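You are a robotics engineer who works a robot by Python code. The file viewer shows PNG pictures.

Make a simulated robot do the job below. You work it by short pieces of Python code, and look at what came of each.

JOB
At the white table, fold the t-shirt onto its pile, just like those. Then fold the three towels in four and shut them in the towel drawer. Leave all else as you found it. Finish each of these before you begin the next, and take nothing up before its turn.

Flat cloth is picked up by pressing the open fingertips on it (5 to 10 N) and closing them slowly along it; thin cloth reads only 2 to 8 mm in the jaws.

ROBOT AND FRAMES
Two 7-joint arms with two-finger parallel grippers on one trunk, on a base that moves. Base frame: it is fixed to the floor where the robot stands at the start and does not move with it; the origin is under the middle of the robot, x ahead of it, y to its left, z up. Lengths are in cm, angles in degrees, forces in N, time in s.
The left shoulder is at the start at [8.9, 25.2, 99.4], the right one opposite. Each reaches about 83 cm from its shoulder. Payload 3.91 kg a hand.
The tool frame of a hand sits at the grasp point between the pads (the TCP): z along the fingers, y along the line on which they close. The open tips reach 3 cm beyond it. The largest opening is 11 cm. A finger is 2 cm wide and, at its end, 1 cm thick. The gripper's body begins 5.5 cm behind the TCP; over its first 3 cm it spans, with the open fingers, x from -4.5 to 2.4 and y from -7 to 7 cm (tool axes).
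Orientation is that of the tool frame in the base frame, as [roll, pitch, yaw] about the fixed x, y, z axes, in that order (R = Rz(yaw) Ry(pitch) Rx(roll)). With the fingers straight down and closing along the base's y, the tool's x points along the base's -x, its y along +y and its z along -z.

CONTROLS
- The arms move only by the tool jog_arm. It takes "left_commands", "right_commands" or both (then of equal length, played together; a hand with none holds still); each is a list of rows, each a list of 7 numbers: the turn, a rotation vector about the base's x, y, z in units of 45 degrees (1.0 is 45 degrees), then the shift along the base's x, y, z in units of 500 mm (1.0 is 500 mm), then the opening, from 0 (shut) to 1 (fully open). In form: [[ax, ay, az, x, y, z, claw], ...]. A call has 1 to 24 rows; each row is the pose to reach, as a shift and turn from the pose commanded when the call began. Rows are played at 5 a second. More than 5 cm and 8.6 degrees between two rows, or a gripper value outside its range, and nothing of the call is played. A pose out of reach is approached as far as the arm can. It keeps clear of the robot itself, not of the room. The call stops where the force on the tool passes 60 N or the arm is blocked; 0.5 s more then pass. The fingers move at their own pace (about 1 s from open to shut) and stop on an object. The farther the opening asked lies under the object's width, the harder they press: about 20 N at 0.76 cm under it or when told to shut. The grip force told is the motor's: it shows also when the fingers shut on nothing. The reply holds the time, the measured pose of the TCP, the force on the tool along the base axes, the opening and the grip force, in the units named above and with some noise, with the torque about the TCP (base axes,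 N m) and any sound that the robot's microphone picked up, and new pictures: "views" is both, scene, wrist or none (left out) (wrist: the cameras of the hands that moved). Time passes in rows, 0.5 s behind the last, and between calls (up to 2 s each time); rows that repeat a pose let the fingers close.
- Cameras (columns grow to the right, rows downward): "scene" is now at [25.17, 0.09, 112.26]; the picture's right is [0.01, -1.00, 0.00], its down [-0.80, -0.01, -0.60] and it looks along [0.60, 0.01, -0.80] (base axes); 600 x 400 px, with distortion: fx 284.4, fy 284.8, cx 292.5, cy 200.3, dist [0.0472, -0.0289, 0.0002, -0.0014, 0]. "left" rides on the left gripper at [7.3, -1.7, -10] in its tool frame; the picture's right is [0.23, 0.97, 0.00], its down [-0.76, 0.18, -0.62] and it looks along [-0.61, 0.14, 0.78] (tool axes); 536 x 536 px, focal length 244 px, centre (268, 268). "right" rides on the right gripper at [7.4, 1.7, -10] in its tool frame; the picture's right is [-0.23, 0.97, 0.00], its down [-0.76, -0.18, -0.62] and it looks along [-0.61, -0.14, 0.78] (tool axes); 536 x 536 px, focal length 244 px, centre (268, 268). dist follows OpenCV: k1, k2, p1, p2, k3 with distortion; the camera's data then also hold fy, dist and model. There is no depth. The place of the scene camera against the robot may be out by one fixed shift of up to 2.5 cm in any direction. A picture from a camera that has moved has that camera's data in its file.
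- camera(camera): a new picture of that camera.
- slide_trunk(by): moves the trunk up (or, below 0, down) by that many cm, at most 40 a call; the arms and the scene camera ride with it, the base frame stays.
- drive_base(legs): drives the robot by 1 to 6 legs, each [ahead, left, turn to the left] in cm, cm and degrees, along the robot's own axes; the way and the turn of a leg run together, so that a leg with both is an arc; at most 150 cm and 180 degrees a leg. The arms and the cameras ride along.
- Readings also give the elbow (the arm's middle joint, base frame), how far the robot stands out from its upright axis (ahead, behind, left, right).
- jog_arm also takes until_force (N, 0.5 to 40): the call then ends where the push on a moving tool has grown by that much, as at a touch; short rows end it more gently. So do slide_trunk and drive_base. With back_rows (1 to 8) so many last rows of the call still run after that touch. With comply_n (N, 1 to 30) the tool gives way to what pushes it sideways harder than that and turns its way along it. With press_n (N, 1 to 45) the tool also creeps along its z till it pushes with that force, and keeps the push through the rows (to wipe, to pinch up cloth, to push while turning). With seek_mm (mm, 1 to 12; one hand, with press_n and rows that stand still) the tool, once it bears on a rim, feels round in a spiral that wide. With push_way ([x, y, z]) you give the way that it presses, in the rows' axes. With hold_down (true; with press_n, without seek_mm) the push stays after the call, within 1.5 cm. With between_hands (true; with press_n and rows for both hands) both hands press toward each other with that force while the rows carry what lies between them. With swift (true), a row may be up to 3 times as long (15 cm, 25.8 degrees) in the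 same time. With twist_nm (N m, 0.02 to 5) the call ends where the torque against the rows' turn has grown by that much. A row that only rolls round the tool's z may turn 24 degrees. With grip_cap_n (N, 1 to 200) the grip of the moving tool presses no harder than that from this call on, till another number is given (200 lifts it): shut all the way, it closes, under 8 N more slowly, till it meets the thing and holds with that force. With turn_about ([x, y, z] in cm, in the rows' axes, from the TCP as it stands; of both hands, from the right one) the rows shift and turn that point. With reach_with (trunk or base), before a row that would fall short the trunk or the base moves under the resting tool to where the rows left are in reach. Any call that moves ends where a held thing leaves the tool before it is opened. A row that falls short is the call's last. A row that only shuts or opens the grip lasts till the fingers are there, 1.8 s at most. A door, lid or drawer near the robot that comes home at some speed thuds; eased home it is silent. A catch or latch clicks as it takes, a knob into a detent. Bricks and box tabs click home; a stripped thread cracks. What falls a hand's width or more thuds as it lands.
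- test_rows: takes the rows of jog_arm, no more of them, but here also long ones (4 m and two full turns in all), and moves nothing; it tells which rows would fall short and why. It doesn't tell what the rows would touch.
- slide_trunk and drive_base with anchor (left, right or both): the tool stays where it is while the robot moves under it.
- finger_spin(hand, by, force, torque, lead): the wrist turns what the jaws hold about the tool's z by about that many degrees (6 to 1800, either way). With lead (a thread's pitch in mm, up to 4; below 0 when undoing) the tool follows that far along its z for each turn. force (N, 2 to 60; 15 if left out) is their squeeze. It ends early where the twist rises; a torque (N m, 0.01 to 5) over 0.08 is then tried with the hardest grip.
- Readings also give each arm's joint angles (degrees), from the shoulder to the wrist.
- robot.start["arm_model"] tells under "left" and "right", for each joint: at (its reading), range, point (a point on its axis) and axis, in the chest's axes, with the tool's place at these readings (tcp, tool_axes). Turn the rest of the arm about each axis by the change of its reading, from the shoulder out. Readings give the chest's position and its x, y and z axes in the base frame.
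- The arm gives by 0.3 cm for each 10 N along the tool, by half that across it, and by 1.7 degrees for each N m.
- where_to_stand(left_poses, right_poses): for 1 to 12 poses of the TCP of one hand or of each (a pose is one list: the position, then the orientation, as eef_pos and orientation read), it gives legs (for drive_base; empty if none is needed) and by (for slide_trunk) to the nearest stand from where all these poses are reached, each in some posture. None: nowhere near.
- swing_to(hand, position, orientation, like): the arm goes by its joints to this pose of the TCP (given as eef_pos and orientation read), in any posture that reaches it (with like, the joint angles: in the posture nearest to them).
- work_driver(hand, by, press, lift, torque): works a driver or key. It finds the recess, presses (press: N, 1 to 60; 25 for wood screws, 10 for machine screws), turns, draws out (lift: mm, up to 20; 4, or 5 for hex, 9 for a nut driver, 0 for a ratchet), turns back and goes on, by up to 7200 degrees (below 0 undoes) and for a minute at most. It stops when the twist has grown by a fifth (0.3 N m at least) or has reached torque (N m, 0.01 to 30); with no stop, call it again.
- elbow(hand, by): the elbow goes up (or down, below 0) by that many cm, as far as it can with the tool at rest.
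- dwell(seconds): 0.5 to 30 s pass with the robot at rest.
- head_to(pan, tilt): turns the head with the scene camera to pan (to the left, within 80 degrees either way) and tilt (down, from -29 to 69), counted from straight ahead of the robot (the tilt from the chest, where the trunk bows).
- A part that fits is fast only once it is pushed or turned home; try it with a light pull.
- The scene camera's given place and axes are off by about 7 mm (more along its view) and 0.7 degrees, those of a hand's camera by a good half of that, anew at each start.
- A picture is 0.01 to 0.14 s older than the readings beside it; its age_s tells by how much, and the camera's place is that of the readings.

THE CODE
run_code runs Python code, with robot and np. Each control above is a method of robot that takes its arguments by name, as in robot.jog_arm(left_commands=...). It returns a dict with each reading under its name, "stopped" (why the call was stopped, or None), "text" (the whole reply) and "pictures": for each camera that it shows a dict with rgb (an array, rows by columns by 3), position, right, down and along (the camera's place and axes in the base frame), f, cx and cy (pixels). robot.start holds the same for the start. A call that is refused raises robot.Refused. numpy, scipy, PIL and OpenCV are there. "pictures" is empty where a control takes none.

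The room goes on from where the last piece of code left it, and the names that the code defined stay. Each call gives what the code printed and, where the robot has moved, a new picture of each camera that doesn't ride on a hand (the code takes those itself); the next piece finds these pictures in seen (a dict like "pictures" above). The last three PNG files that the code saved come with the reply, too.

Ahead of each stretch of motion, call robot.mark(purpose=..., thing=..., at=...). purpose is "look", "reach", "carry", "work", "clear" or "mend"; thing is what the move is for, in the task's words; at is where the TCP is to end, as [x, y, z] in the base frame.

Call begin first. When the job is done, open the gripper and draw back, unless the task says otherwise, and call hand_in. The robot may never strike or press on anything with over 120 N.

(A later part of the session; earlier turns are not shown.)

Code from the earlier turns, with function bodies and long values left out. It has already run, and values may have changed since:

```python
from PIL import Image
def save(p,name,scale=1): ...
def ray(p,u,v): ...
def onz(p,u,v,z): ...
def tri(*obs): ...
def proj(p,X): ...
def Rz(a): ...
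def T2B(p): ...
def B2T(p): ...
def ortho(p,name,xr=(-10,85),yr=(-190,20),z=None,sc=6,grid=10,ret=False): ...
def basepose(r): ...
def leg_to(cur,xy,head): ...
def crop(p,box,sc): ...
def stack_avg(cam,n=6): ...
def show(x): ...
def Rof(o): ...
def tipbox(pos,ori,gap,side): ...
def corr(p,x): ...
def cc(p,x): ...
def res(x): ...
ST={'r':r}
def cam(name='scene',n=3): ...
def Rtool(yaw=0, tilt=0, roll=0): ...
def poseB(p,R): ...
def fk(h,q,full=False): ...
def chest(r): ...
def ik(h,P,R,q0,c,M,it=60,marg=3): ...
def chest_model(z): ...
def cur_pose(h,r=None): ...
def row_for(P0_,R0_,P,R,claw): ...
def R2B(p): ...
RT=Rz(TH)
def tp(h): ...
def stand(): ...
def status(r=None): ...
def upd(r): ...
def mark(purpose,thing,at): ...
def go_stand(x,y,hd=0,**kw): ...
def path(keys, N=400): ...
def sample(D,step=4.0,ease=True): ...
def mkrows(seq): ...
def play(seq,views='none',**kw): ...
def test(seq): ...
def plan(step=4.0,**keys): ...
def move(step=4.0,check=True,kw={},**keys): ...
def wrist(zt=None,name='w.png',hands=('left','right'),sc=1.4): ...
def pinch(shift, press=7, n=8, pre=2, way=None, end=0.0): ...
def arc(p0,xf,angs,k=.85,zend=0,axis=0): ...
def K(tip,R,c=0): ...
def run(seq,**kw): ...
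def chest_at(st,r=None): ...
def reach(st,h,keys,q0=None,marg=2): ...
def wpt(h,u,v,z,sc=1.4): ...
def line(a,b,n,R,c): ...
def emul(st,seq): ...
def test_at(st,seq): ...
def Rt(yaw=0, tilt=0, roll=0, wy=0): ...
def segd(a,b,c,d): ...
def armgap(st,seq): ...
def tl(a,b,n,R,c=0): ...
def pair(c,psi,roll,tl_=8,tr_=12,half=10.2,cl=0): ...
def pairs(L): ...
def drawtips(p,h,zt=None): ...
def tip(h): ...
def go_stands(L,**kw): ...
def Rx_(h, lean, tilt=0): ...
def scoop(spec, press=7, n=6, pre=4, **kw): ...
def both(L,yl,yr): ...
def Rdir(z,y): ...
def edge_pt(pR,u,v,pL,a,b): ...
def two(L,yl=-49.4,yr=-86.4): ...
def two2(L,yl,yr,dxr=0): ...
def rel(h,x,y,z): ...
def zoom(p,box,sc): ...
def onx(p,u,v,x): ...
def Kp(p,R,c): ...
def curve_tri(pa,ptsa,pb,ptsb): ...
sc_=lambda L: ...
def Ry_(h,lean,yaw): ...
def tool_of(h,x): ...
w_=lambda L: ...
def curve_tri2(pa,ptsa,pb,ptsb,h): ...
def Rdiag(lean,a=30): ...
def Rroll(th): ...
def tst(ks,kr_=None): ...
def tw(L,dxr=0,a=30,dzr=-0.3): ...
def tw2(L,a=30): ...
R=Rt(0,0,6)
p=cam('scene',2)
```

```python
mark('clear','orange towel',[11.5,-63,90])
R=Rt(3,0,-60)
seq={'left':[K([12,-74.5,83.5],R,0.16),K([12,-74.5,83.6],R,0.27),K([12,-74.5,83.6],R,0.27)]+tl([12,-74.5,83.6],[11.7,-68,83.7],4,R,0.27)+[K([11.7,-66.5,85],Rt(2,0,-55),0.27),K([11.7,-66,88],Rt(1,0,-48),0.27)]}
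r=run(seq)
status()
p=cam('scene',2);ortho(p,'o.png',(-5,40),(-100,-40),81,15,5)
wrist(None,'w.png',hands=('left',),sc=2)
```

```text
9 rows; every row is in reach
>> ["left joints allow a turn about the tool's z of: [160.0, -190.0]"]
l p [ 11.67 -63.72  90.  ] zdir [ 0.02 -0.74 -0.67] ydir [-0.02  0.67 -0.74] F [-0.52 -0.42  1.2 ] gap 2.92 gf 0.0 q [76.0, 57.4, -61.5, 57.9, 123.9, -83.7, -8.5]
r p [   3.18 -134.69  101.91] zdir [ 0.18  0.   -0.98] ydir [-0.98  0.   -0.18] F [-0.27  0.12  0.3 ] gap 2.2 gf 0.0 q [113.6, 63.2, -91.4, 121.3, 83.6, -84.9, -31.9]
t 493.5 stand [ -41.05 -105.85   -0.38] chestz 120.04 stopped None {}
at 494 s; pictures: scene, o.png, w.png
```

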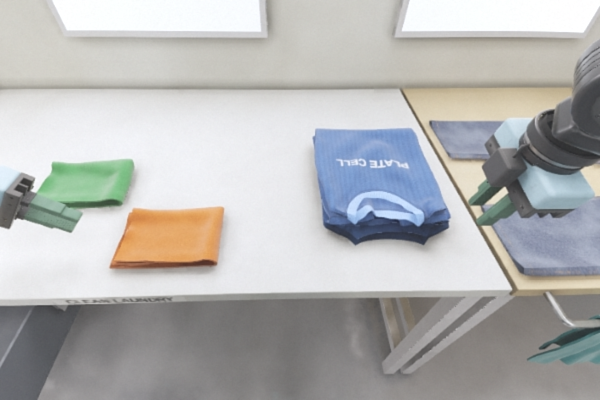

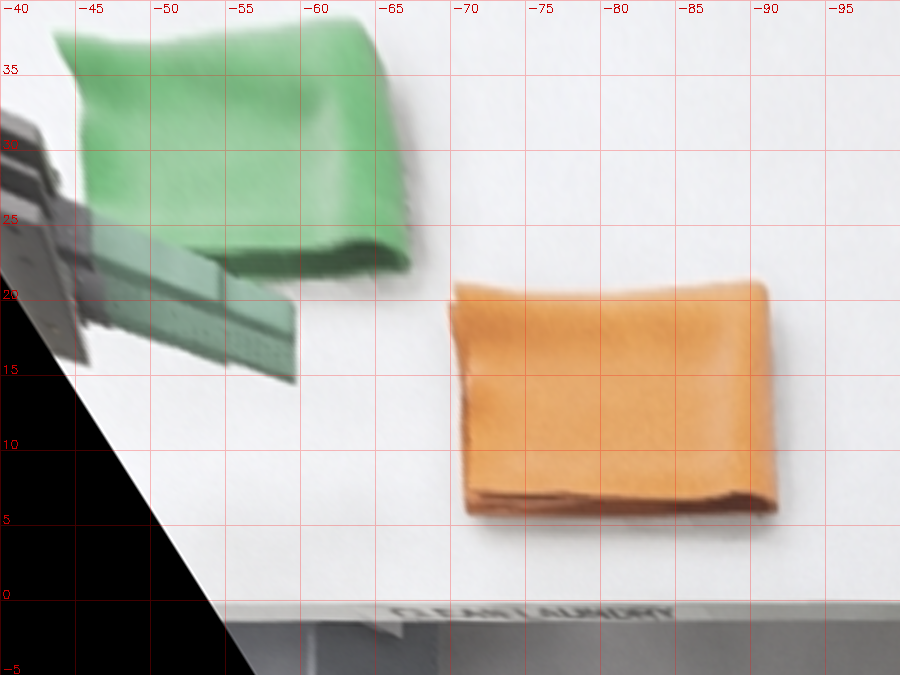

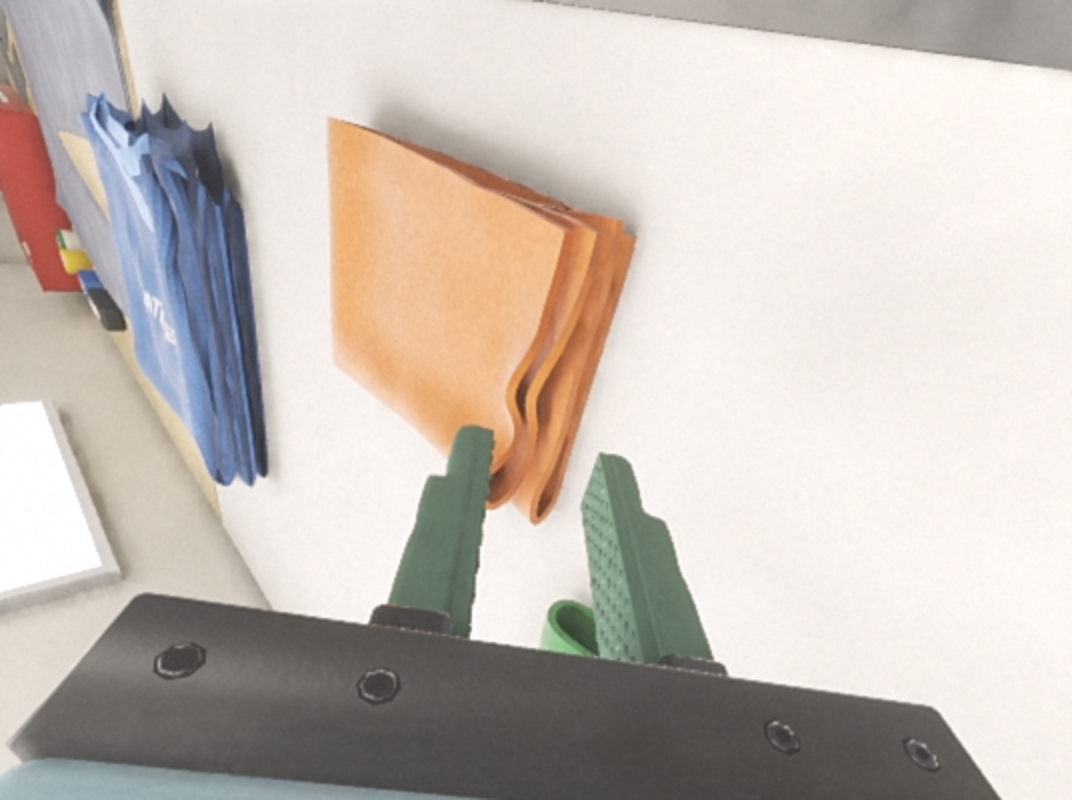

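```python
mark('reach','folded green and orange towels',[29,-65.3,91])
RS=Rt(0,0,11)
r=move(step=4,left=[K([16,-73,91],Rt(0,0,-22),0.4),K([23,-84.7,88],RS,0.46)],right=[K([4,-122,97],Rt(45,5,3),0.4),K([7,-109.3,89],RS,0.46)])
if r: go_stand(-35,-86,0)
status()
p=cam('scene',2);ortho(p,'o.png',(-5,45),(-100,-40),81,14,5)
wrist(80.7,'w.png')
```

```text
13 rows; every row is in reach
>> ["left joints allow a turn about the tool's z of: [200.0, -140.0]", "right joints allow a turn about the tool's z of: [100.0, -240.0]"]
l p [ 28.74 -64.99  90.96] zdir [-0.01  0.19 -0.98] ydir [-0.01  0.98  0.19] F [ 0.16 -0.62 -0.5 ] gap 5.04 gf 0.0 q [100.2, 15.8, -87.6, 49.4, 73.7, -89.7, 34.8]
r p [ 12.93 -89.71  91.92] zdir [-0.    0.19 -0.98] ydir [-0.01  0.98  0.19] F [-0.09  0.04  0.2 ] gap 5.0 gf 0.0 q [100.5, 23.9, -91.8, 95.4, 83.9, -74.5, 70.9]
t 499.1 stand [-34.89 -85.74   0.22] chestz 120.0 stopped None {}
at 499 s; pictures: scene, o.png, w.png
```

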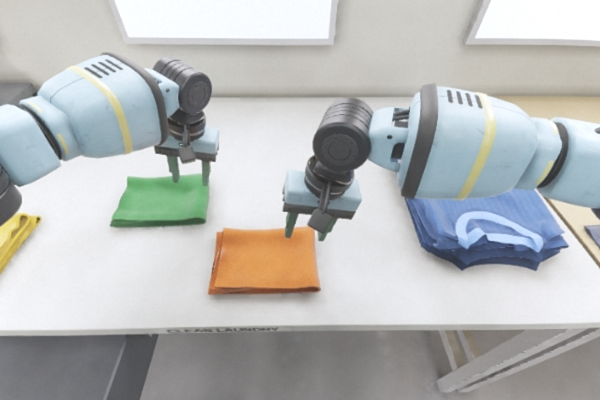

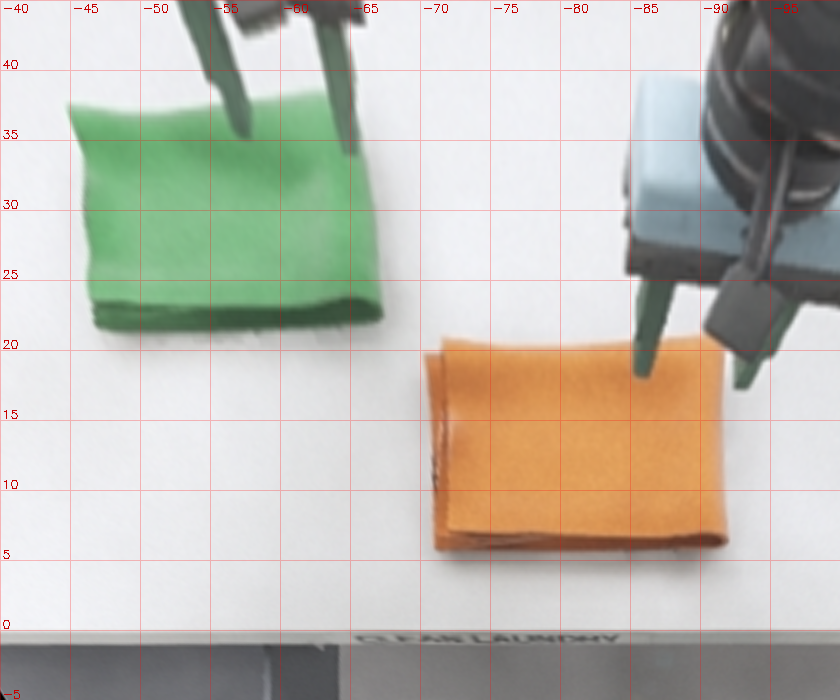

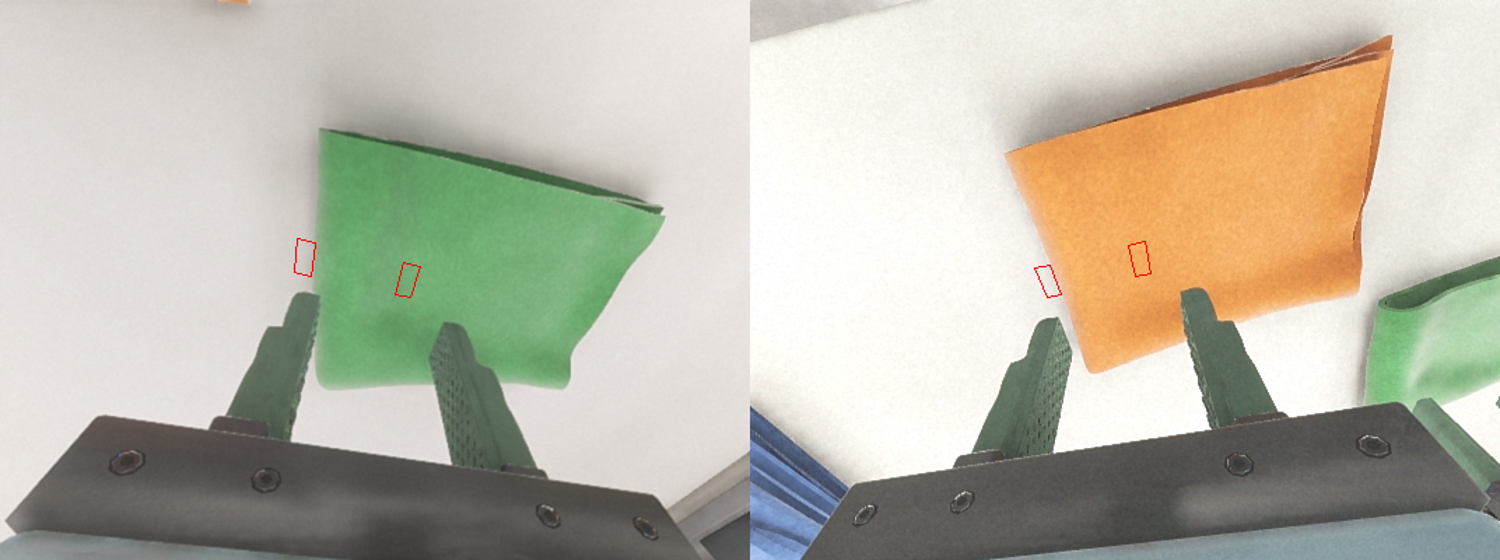

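```python
r=move(step=2.5,left=[K([29.1,-64.85,84],RS,0.46)],right=[K([13.1,-89.8,81.3],RS,0.46)])
mark('work','orange towel: pinch the crease',[13.1,-88.7,83.7])
r=scoop({'right':([0,1.6,0],Rt(0,0,11))},press=7)
status()
wrist(None,'w.png')
p=cam('scene',1)
Image.fromarray(zoom(p,(190,200,390,320),6)).save('c.png')
```

```text
5 rows; every row is in reach
>> ["left joints allow a turn about the tool's z of: [200.0, -140.0]", "right joints allow a turn about the tool's z of: [150.0, -240.0]"]
>> ["right joints allow a turn about the tool's z of: [140.0, -240.0]"]
l p [ 29.06 -65.33  86.94] zdir [ 0.    0.19 -0.98] ydir [-0.    0.98  0.19] F [ 0.25 -0.66  0.1 ] gap 5.04 gf 0.1 q [96.7, 12.7, -87.7, 43.4, 71.7, -85.4, 32.5]
r p [ 13.16 -88.74  83.55] zdir [ 0.    0.19 -0.98] ydir [0.   0.98 0.19] F [-0.69 -1.77  6.4 ] gap 1.33 gf 20.4 q [92.1, 20.4, -94.3, 87.8, 76.9, -68.5, 68.7]
t 503.1 stand [-34.88 -85.71   0.22] chestz 120.0 stopped None {}
at 503 s; pictures: scene, w.png, c.png
```

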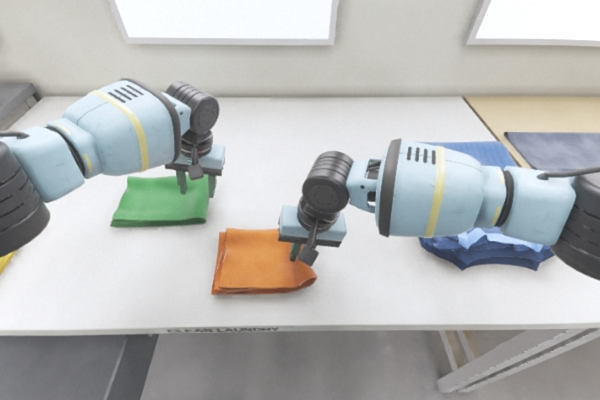

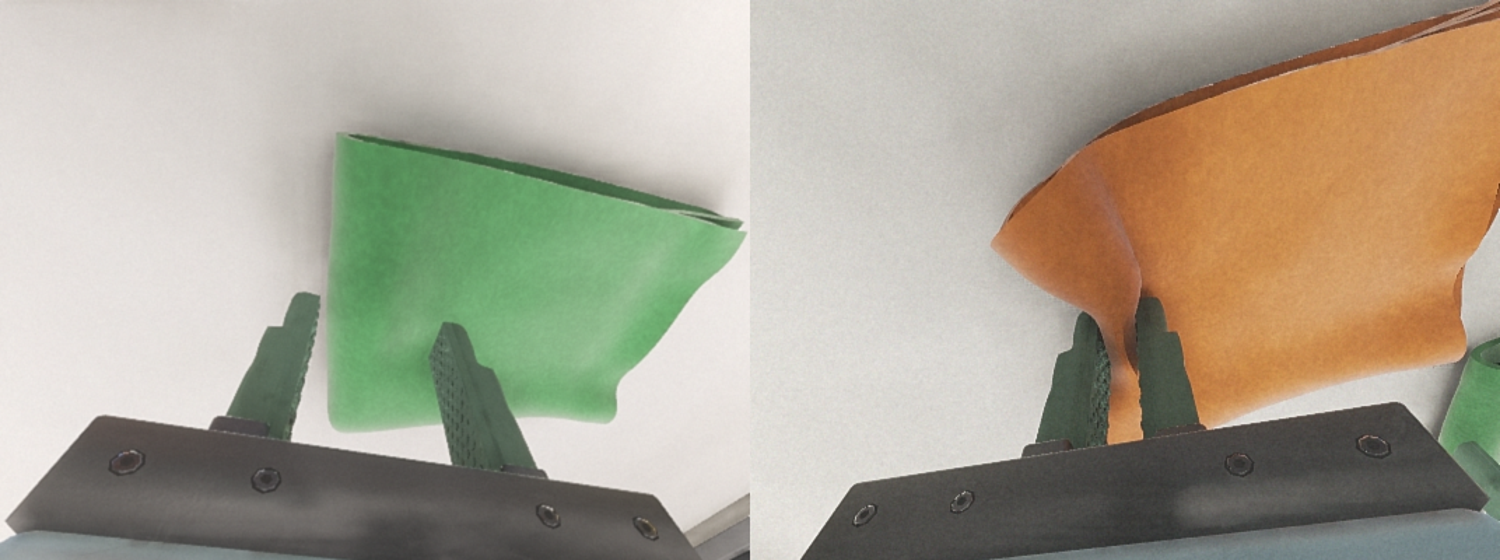

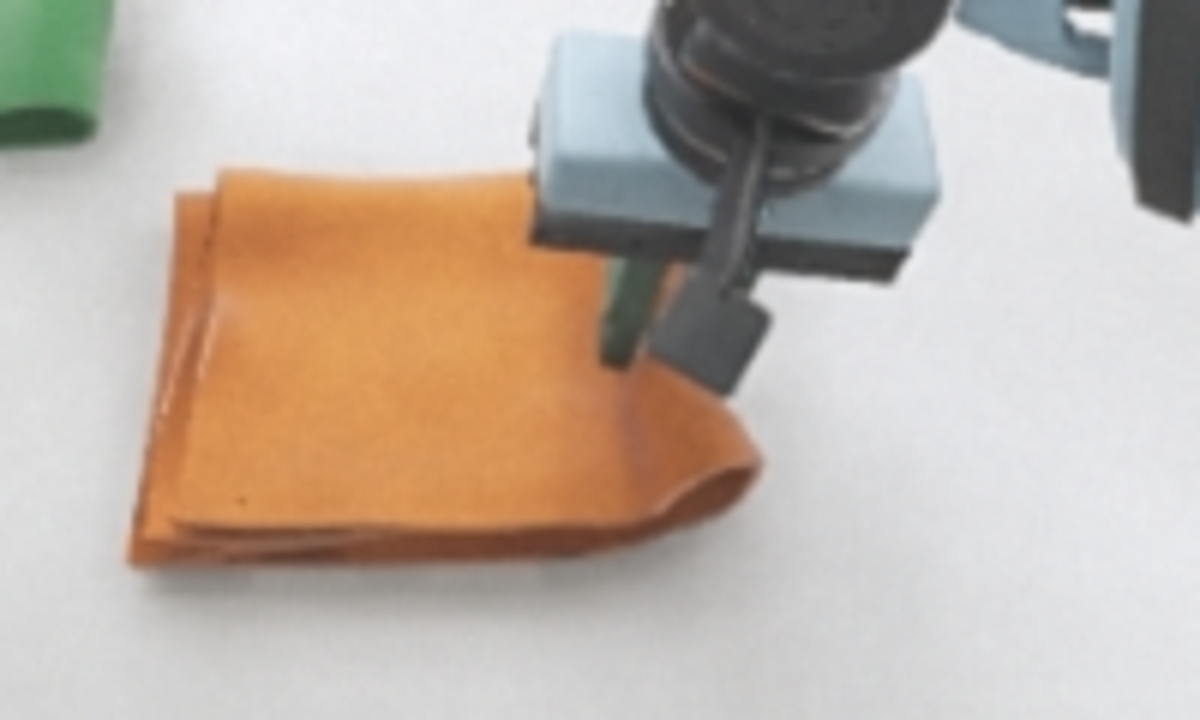

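```python
mark('work','green towel: pinch the crease',[29.1,-63.7,84])
r=move(step=2.5,left=[K([29.1,-64.75,81.7],RS,0.46)])
r=scoop({'left':([0,1.6,0],Rt(0,0,11))},press=7)
status()
wrist(None,'w.png')
```

```text
1 rows; every row is in reach
>> ["left joints allow a turn about the tool's z of: [200.0, -140.0]"]
>> ["left joints allow a turn about the tool's z of: [200.0, -140.0]"]
l p [ 29.24 -63.94  84.3 ] zdir [ 0.01  0.19 -0.98] ydir [0.   0.98 0.19] F [ 1.51 -2.    9.1 ] gap 1.04 gf 19.7 q [94.1, 12.1, -87.0, 39.1, 70.4, -82.3, 29.2]
r p [ 13.15 -88.76  83.56] zdir [ 0.    0.19 -0.98] ydir [0.   0.98 0.19] F [ 0.04 -1.12  6.2 ] gap 1.33 gf 20.1 q [92.1, 20.4, -94.2, 87.8, 76.9, -68.4, 68.7]
t 506.3 stand [-34.88 -85.71   0.22] chestz 120.04 stopped None {}
at 506 s; pictures: scene, w.png
```

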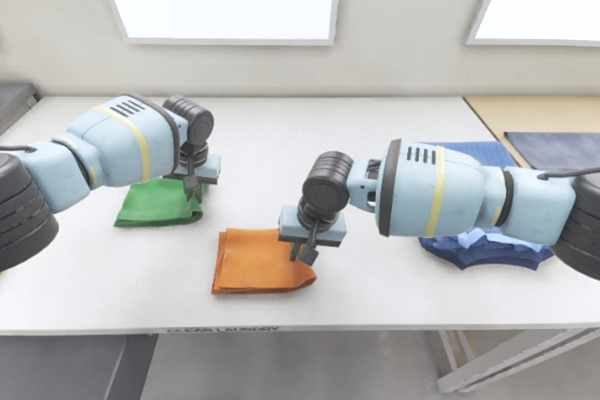

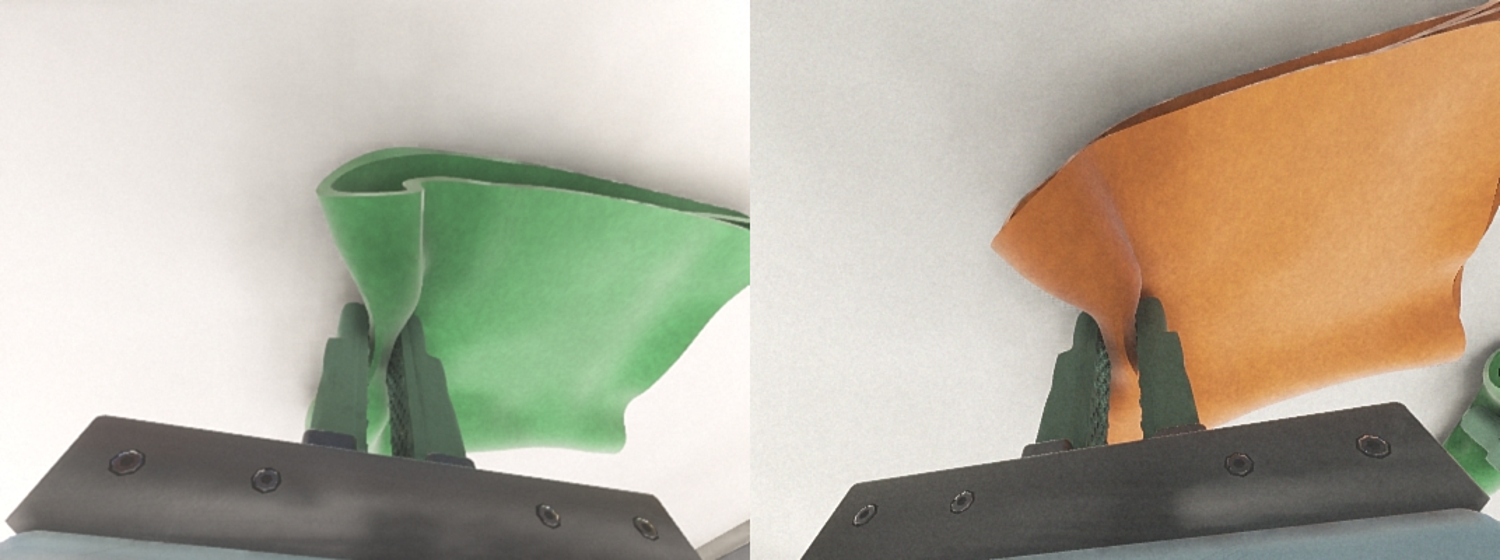

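```python
mark('carry','folded green and orange towels',[24,-56,105])
r=move(step=2.5,left=[K([29,-61.5,87],Rt(0,0,8),0),K([28,-58,95],Rt(0,0,3),0),K([24,-56,102.5],Rt(0,0,0),0)],right=[K([13.1,-86.5,87],Rt(0,0,8),0),K([13.3,-84,95],Rt(0,0,3),0),K([14,-84,102.5],Rt(0,0,0),0)])
status()
wrist(None,'w.png')
p=cam('scene',1)
Image.fromarray(zoom(p,(80,100,400,300),5)).save('c.png')
```

```text
11 rows; every row is in reach
>> ["left joints allow a turn about the tool's z of: [200.0, -140.0]", "right joints allow a turn about the tool's z of: [100.0, -240.0]"]
l p [ 23.88 -55.82 105.06] zdir [-0.  0. -1.] ydir [-0.  1.  0.] F [ 0.36 -0.16 -0.2 ] gap 1.04 gf 20.2 q [106.7, 39.1, -75.0, 74.0, 83.5, -101.5, 33.8]
r p [ 13.95 -83.95 105.14] zdir [-0. -0. -1.] ydir [-0.  1. -0.] F [-0.45 -0.02 -0.5 ] gap 1.22 gf 19.2 q [113.4, 8.3, -85.7, 82.5, 92.3, -95.3, 74.3]
t 509.0 stand [-34.88 -85.71   0.22] chestz 120.04 stopped None {}
at 511 s; pictures: scene, w.png, c.png
```

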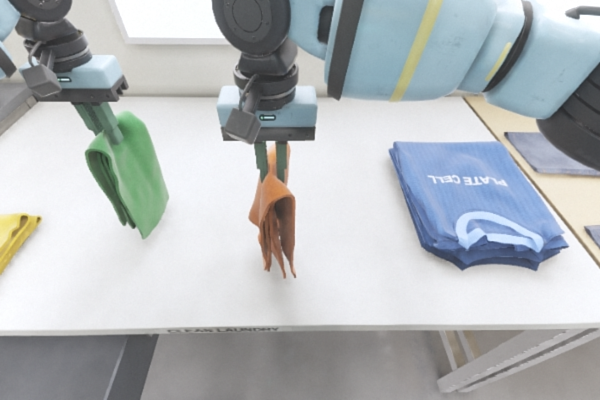

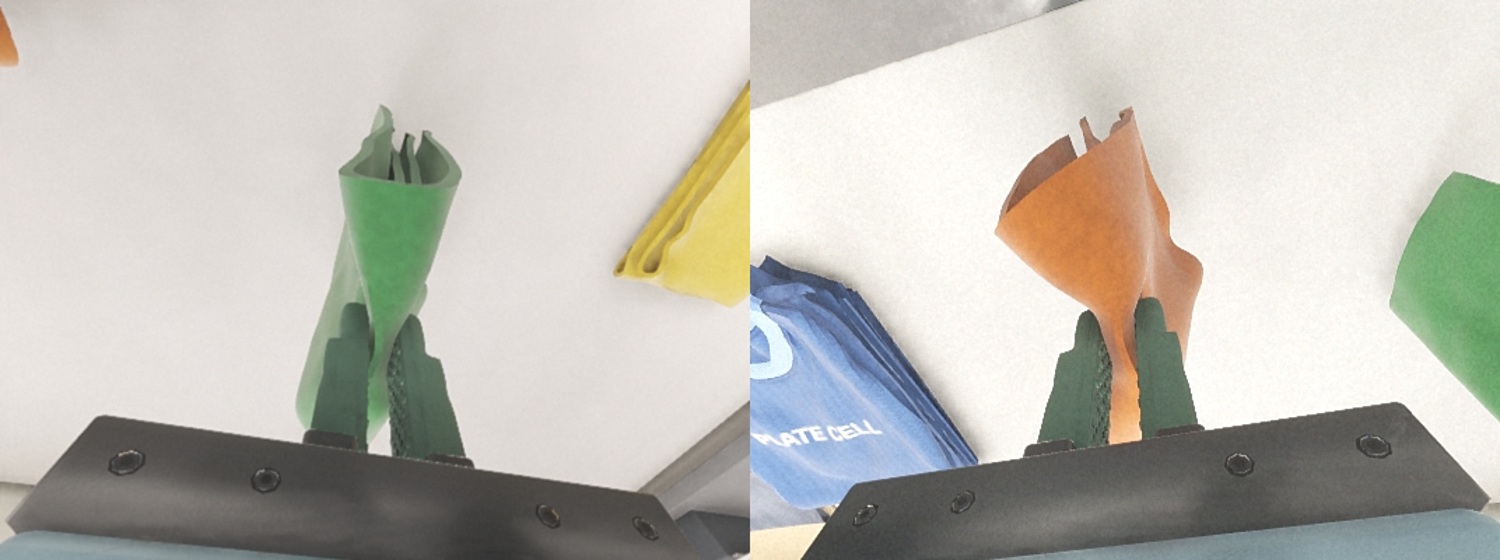

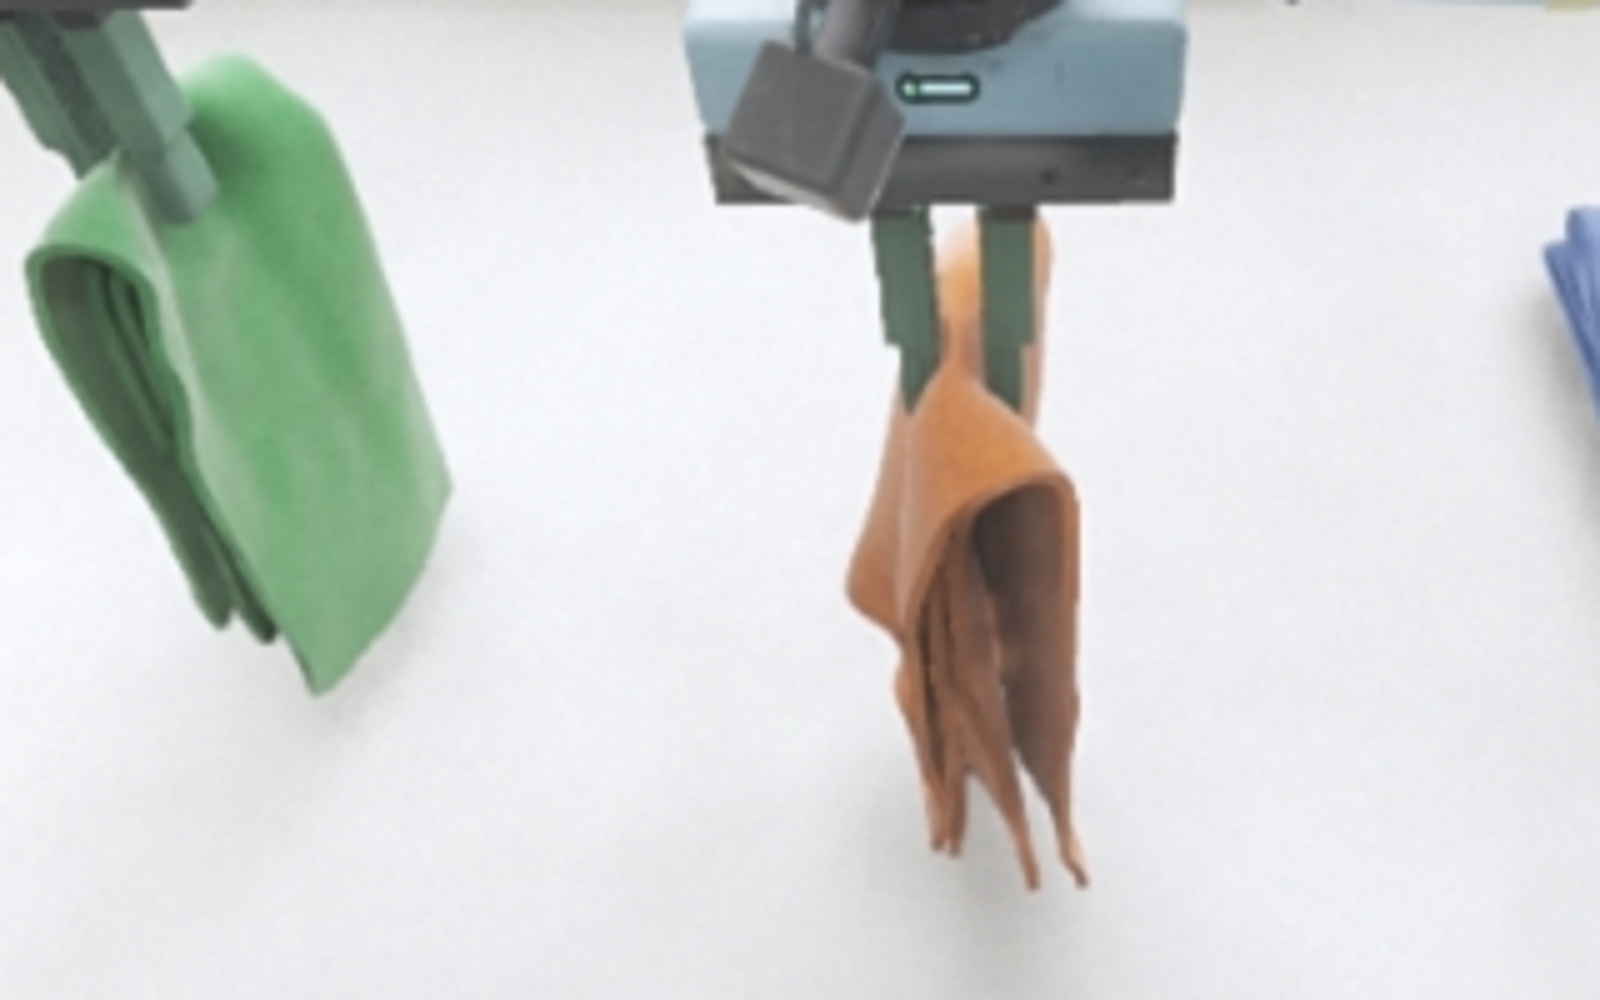

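```python
mark('carry','folded green and orange towels',[-13,-18,105])
r=move(step=3,left=[K([13,-52,104],Rt(0,0,0),0)],right=[K([9.5,-83,102.5],Rt(0,0,0),0)])
if r: go_stands([(-56,-82,0),(-57.5,-20,0)])
status()
p=cam('scene',2);save(p,'s.png',2)
wrist(None,'w.png')
```

```text
5 rows; every row is in reach
>> ["left joints allow a turn about the tool's z of: [210.0, -120.0]", "right joints allow a turn about the tool's z of: [90.0, -250.0]"]
l p [ -9.69  13.17 106.96] zdir [-0. -0. -1.] ydir [ 0.  1. -0.] F [-0.25 -0.55 -0.6 ] gap 1.04 gf 20.0 q [105.7, 58.3, -72.3, 102.4, 90.7, -103.9, 43.8]
r p [-13.24 -17.87 105.48] zdir [-0. -0. -1.] ydir [-0.  1. -0.] F [-0.26 -0.1  -0.4 ] gap 1.26 gf 18.9 q [113.5, 8.9, -84.7, 91.6, 93.2, -95.8, 82.9]
t 520.4 stand [-57.68 -20.12   0.12] chestz 120.01 stopped None {}
at 522 s; pictures: scene, s.png, w.png
```

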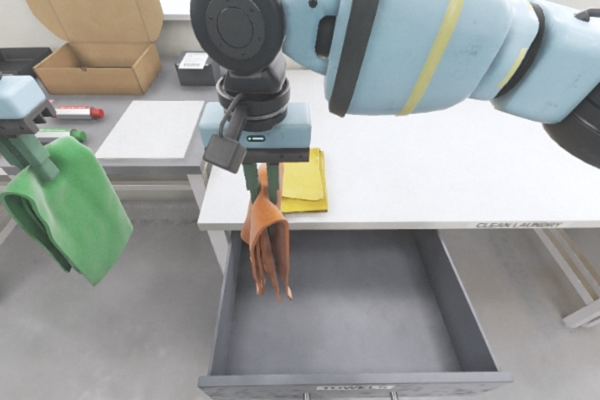

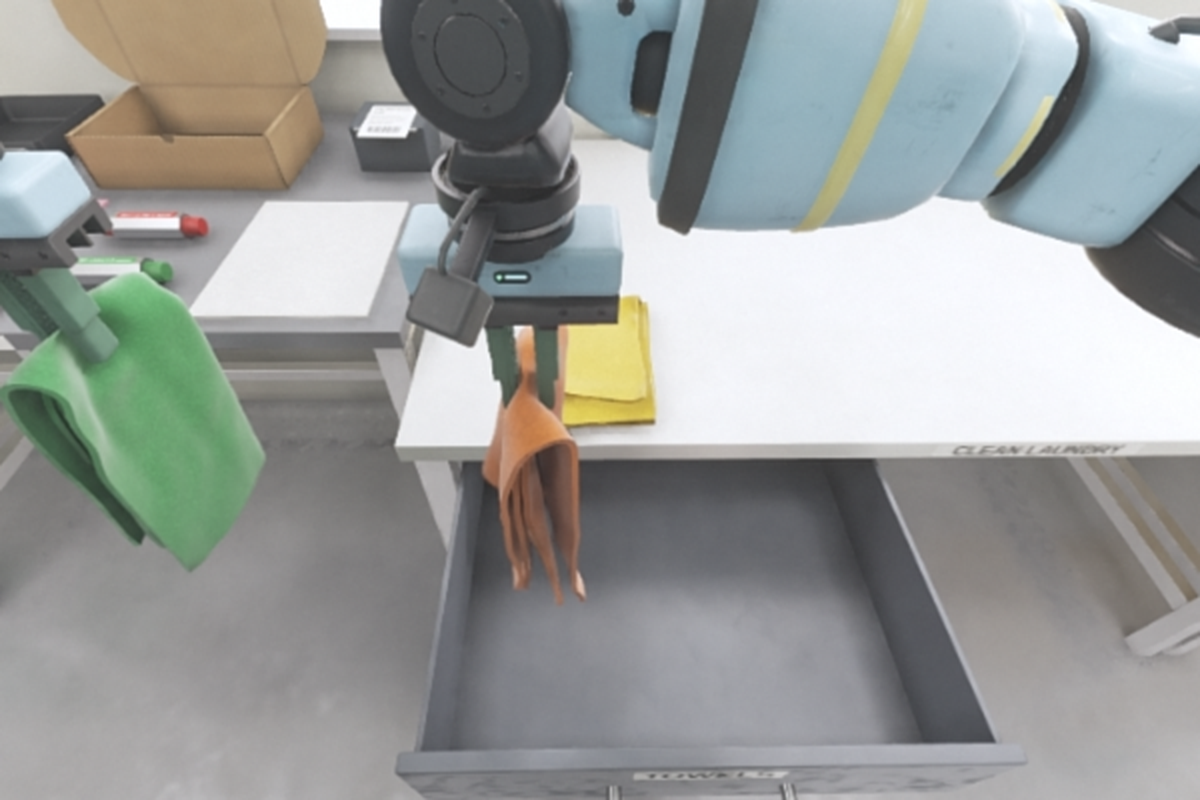

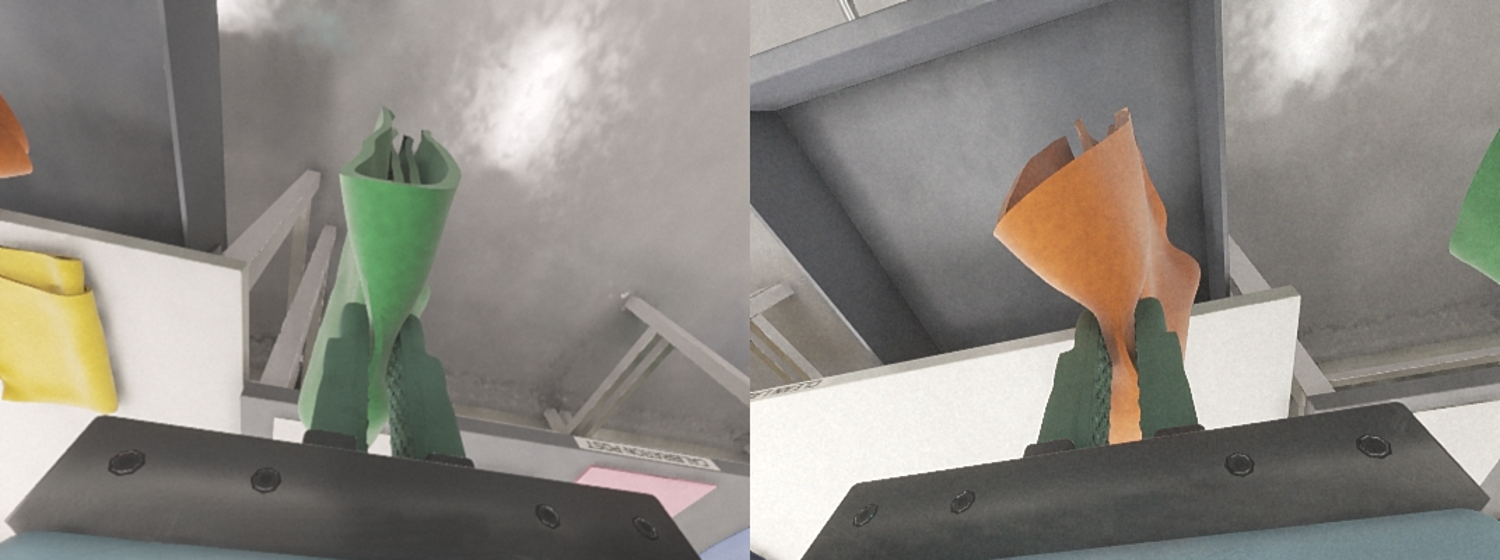

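```python
def plane(p,a,b):
    o,d1=ray(p,*a);_,d2=ray(p,*b);n=np.cross(d1,d2);n/=np.linalg.norm(n);return RT.T@n,B2T(o)
def line_at(pl1,pl2,x):
    A=np.array([pl1[0],pl2[0],[1,0,0]]);b=np.array([pl1[0]@pl1[1],pl2[0]@pl2[1],x]);return np.round(np.linalg.solve(A,b),2)
Wr=ST['right'];w=lambda u,v:((u-750)/1.4,v/1.4);s2=lambda u,v:(u/2-.25,v/2-.25)
for z in (62.5,63.5,64.5):
    print(z,[np.round(B2T(onz(p,*s2(*uv),z))[:2],1) for uv in [(452,748),(922,740),(825,460)]],[np.round(B2T(onz(Wr,*w(*uv),z))[:2],1) for uv in [(778,112),(1110,0),(1189,0),(938,358)]])
print('top',[np.round(B2T(onz(p,*s2(*uv),76.3))[:2],1) for uv in [(422,750),(993,743),(872,460),(398,755),(1022,745)]])
for a,b in [((583,600),(1070,137)),((561,603),(1080,119)),((516,589),(1127,108))]:
    x,e=tri((p,*s2(*a)),(Wr,*w(*b)));print(np.round(B2T(x),1),np.round(e,2))
```

```text
62.5 [array([-26.2,  -7.5]), array([-26.1, -57.4]), array([ 10.4, -58. ])] [array([-30., -57.]), array([-29.7, -14.8]), array([-27.7,  -6.6]), array([  7.8, -58.8])]
63.5 [array([-26.4,  -7.7]), array([-26.3, -56.8]), array([  9.7, -57.4])] [array([-29.8, -56.2]), array([-29.5, -14.8]), array([-27.6,  -6.8]), array([  7.2, -58. ])]
64.5 [array([-26.6,  -7.9]), array([-26.5, -56.3]), array([  8.9, -56.9])] [array([-29.7, -55.5]), array([-29.3, -14.8]), array([-27.4,  -6.9]), array([  6.7, -57.2])]
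top [array([-29. ,  -7.6]), array([-29.1, -56.1]), array([  0.4, -56.2]), array([-29.3,  -5.7]), array([-29.3, -58.5])]
[-19.7 -20.7  83.4] [0.64 0.64]
[-20.6 -19.1  85.5] [0.36 0.36]
[-20.5 -15.6  88.2] [0.28 0.28]
at 522 s; pictures: none, as the robot has not moved
```

```python
mark('carry','orange towel into the drawer',[-15,-32,69])
XD=-15
def layk(L,x=XD,sg=1,c=0): return [K([x,y,z],Rt(0,0,sg*ro),c) for y,z,ro in L]
r=move(step=2.2,right=layk([(-14,95,0),(-12,88,0),(-13,84.5,2),(-17,81,7),(-22.5,75.7,16),(-27.5,70.3,27),(-30.8,66.6,36)]))
status()
p=cam('scene',2);save(p,'s.png',2)
wrist(None,'w.png',hands=('right',),sc=2)
```

```text
23 rows; every row is in reach
>> ["right joints allow a turn about the tool's z of: [180.0, -200.0]"]
l p [ -9.72  13.23 106.95] zdir [-0. -0. -1.] ydir [ 0.  1. -0.] F [-0.16 -0.59 -0.2 ] gap 1.04 gf 19.7 q [105.8, 58.3, -72.2, 102.4, 90.7, -104.0, 43.9]
r p [-15.05 -32.45  69.08] zdir [ 0.    0.59 -0.81] ydir [0.   0.81 0.59] F [0.71 0.12 0.2 ] gap 1.22 gf 19.7 q [69.9, 37.9, -92.7, 84.0, 92.8, -35.2, 31.0]
t 528.4 stand [-57.68 -20.09   0.12] chestz 119.96 stopped None {}
at 529 s; pictures: scene, s.png, w.png
```

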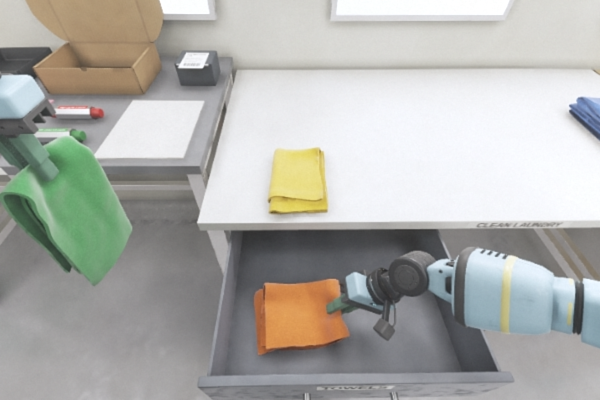

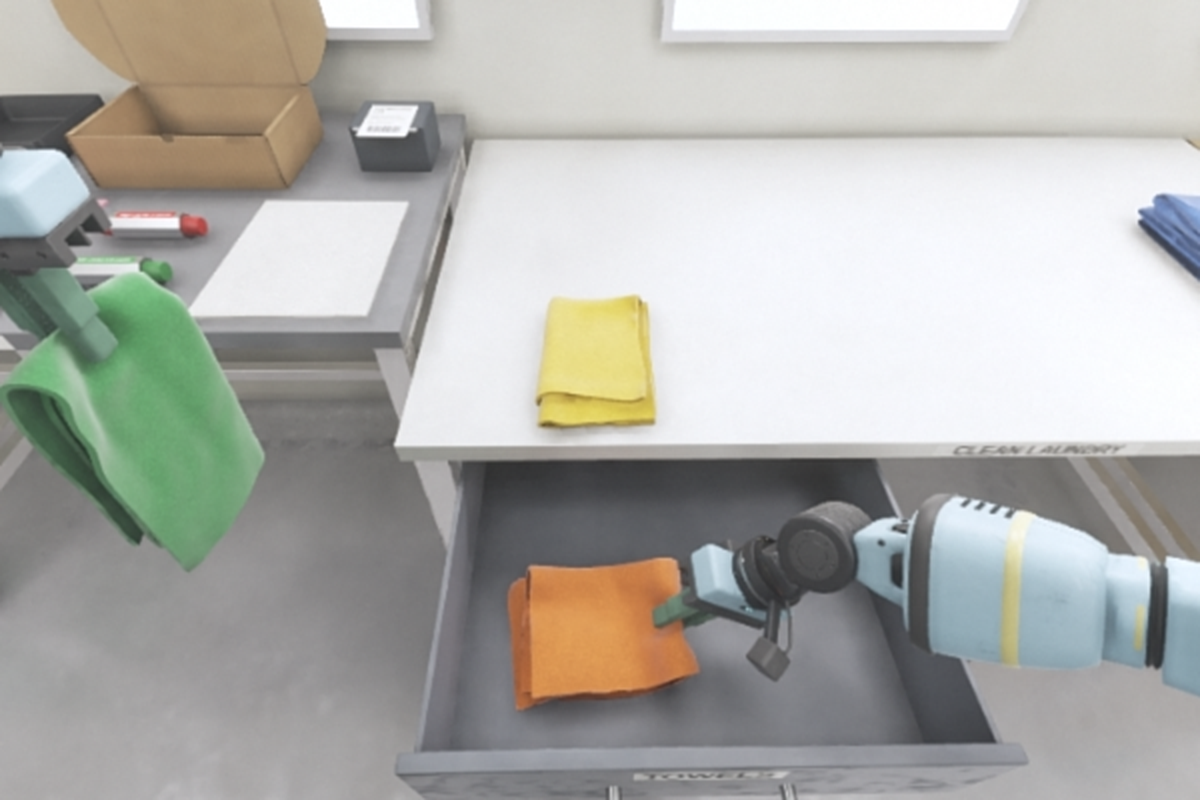

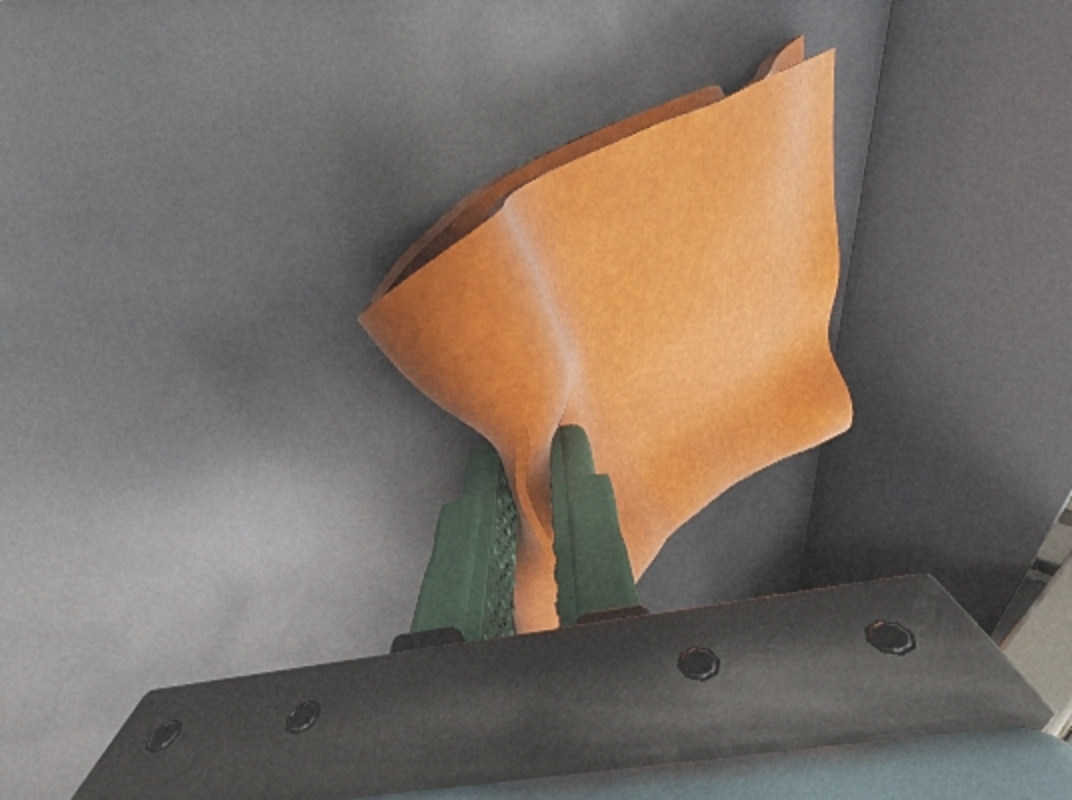

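```python
p=cam('scene',8);E1=cam('right',8)
Image.fromarray(zoom(p,(240,265,365,370),11)).save('c.png')
Image.fromarray(zoom(E1,(280,0,440,110),9)).save('c2.png')
```

```text
at 529 s; pictures: c.png, c2.png
```

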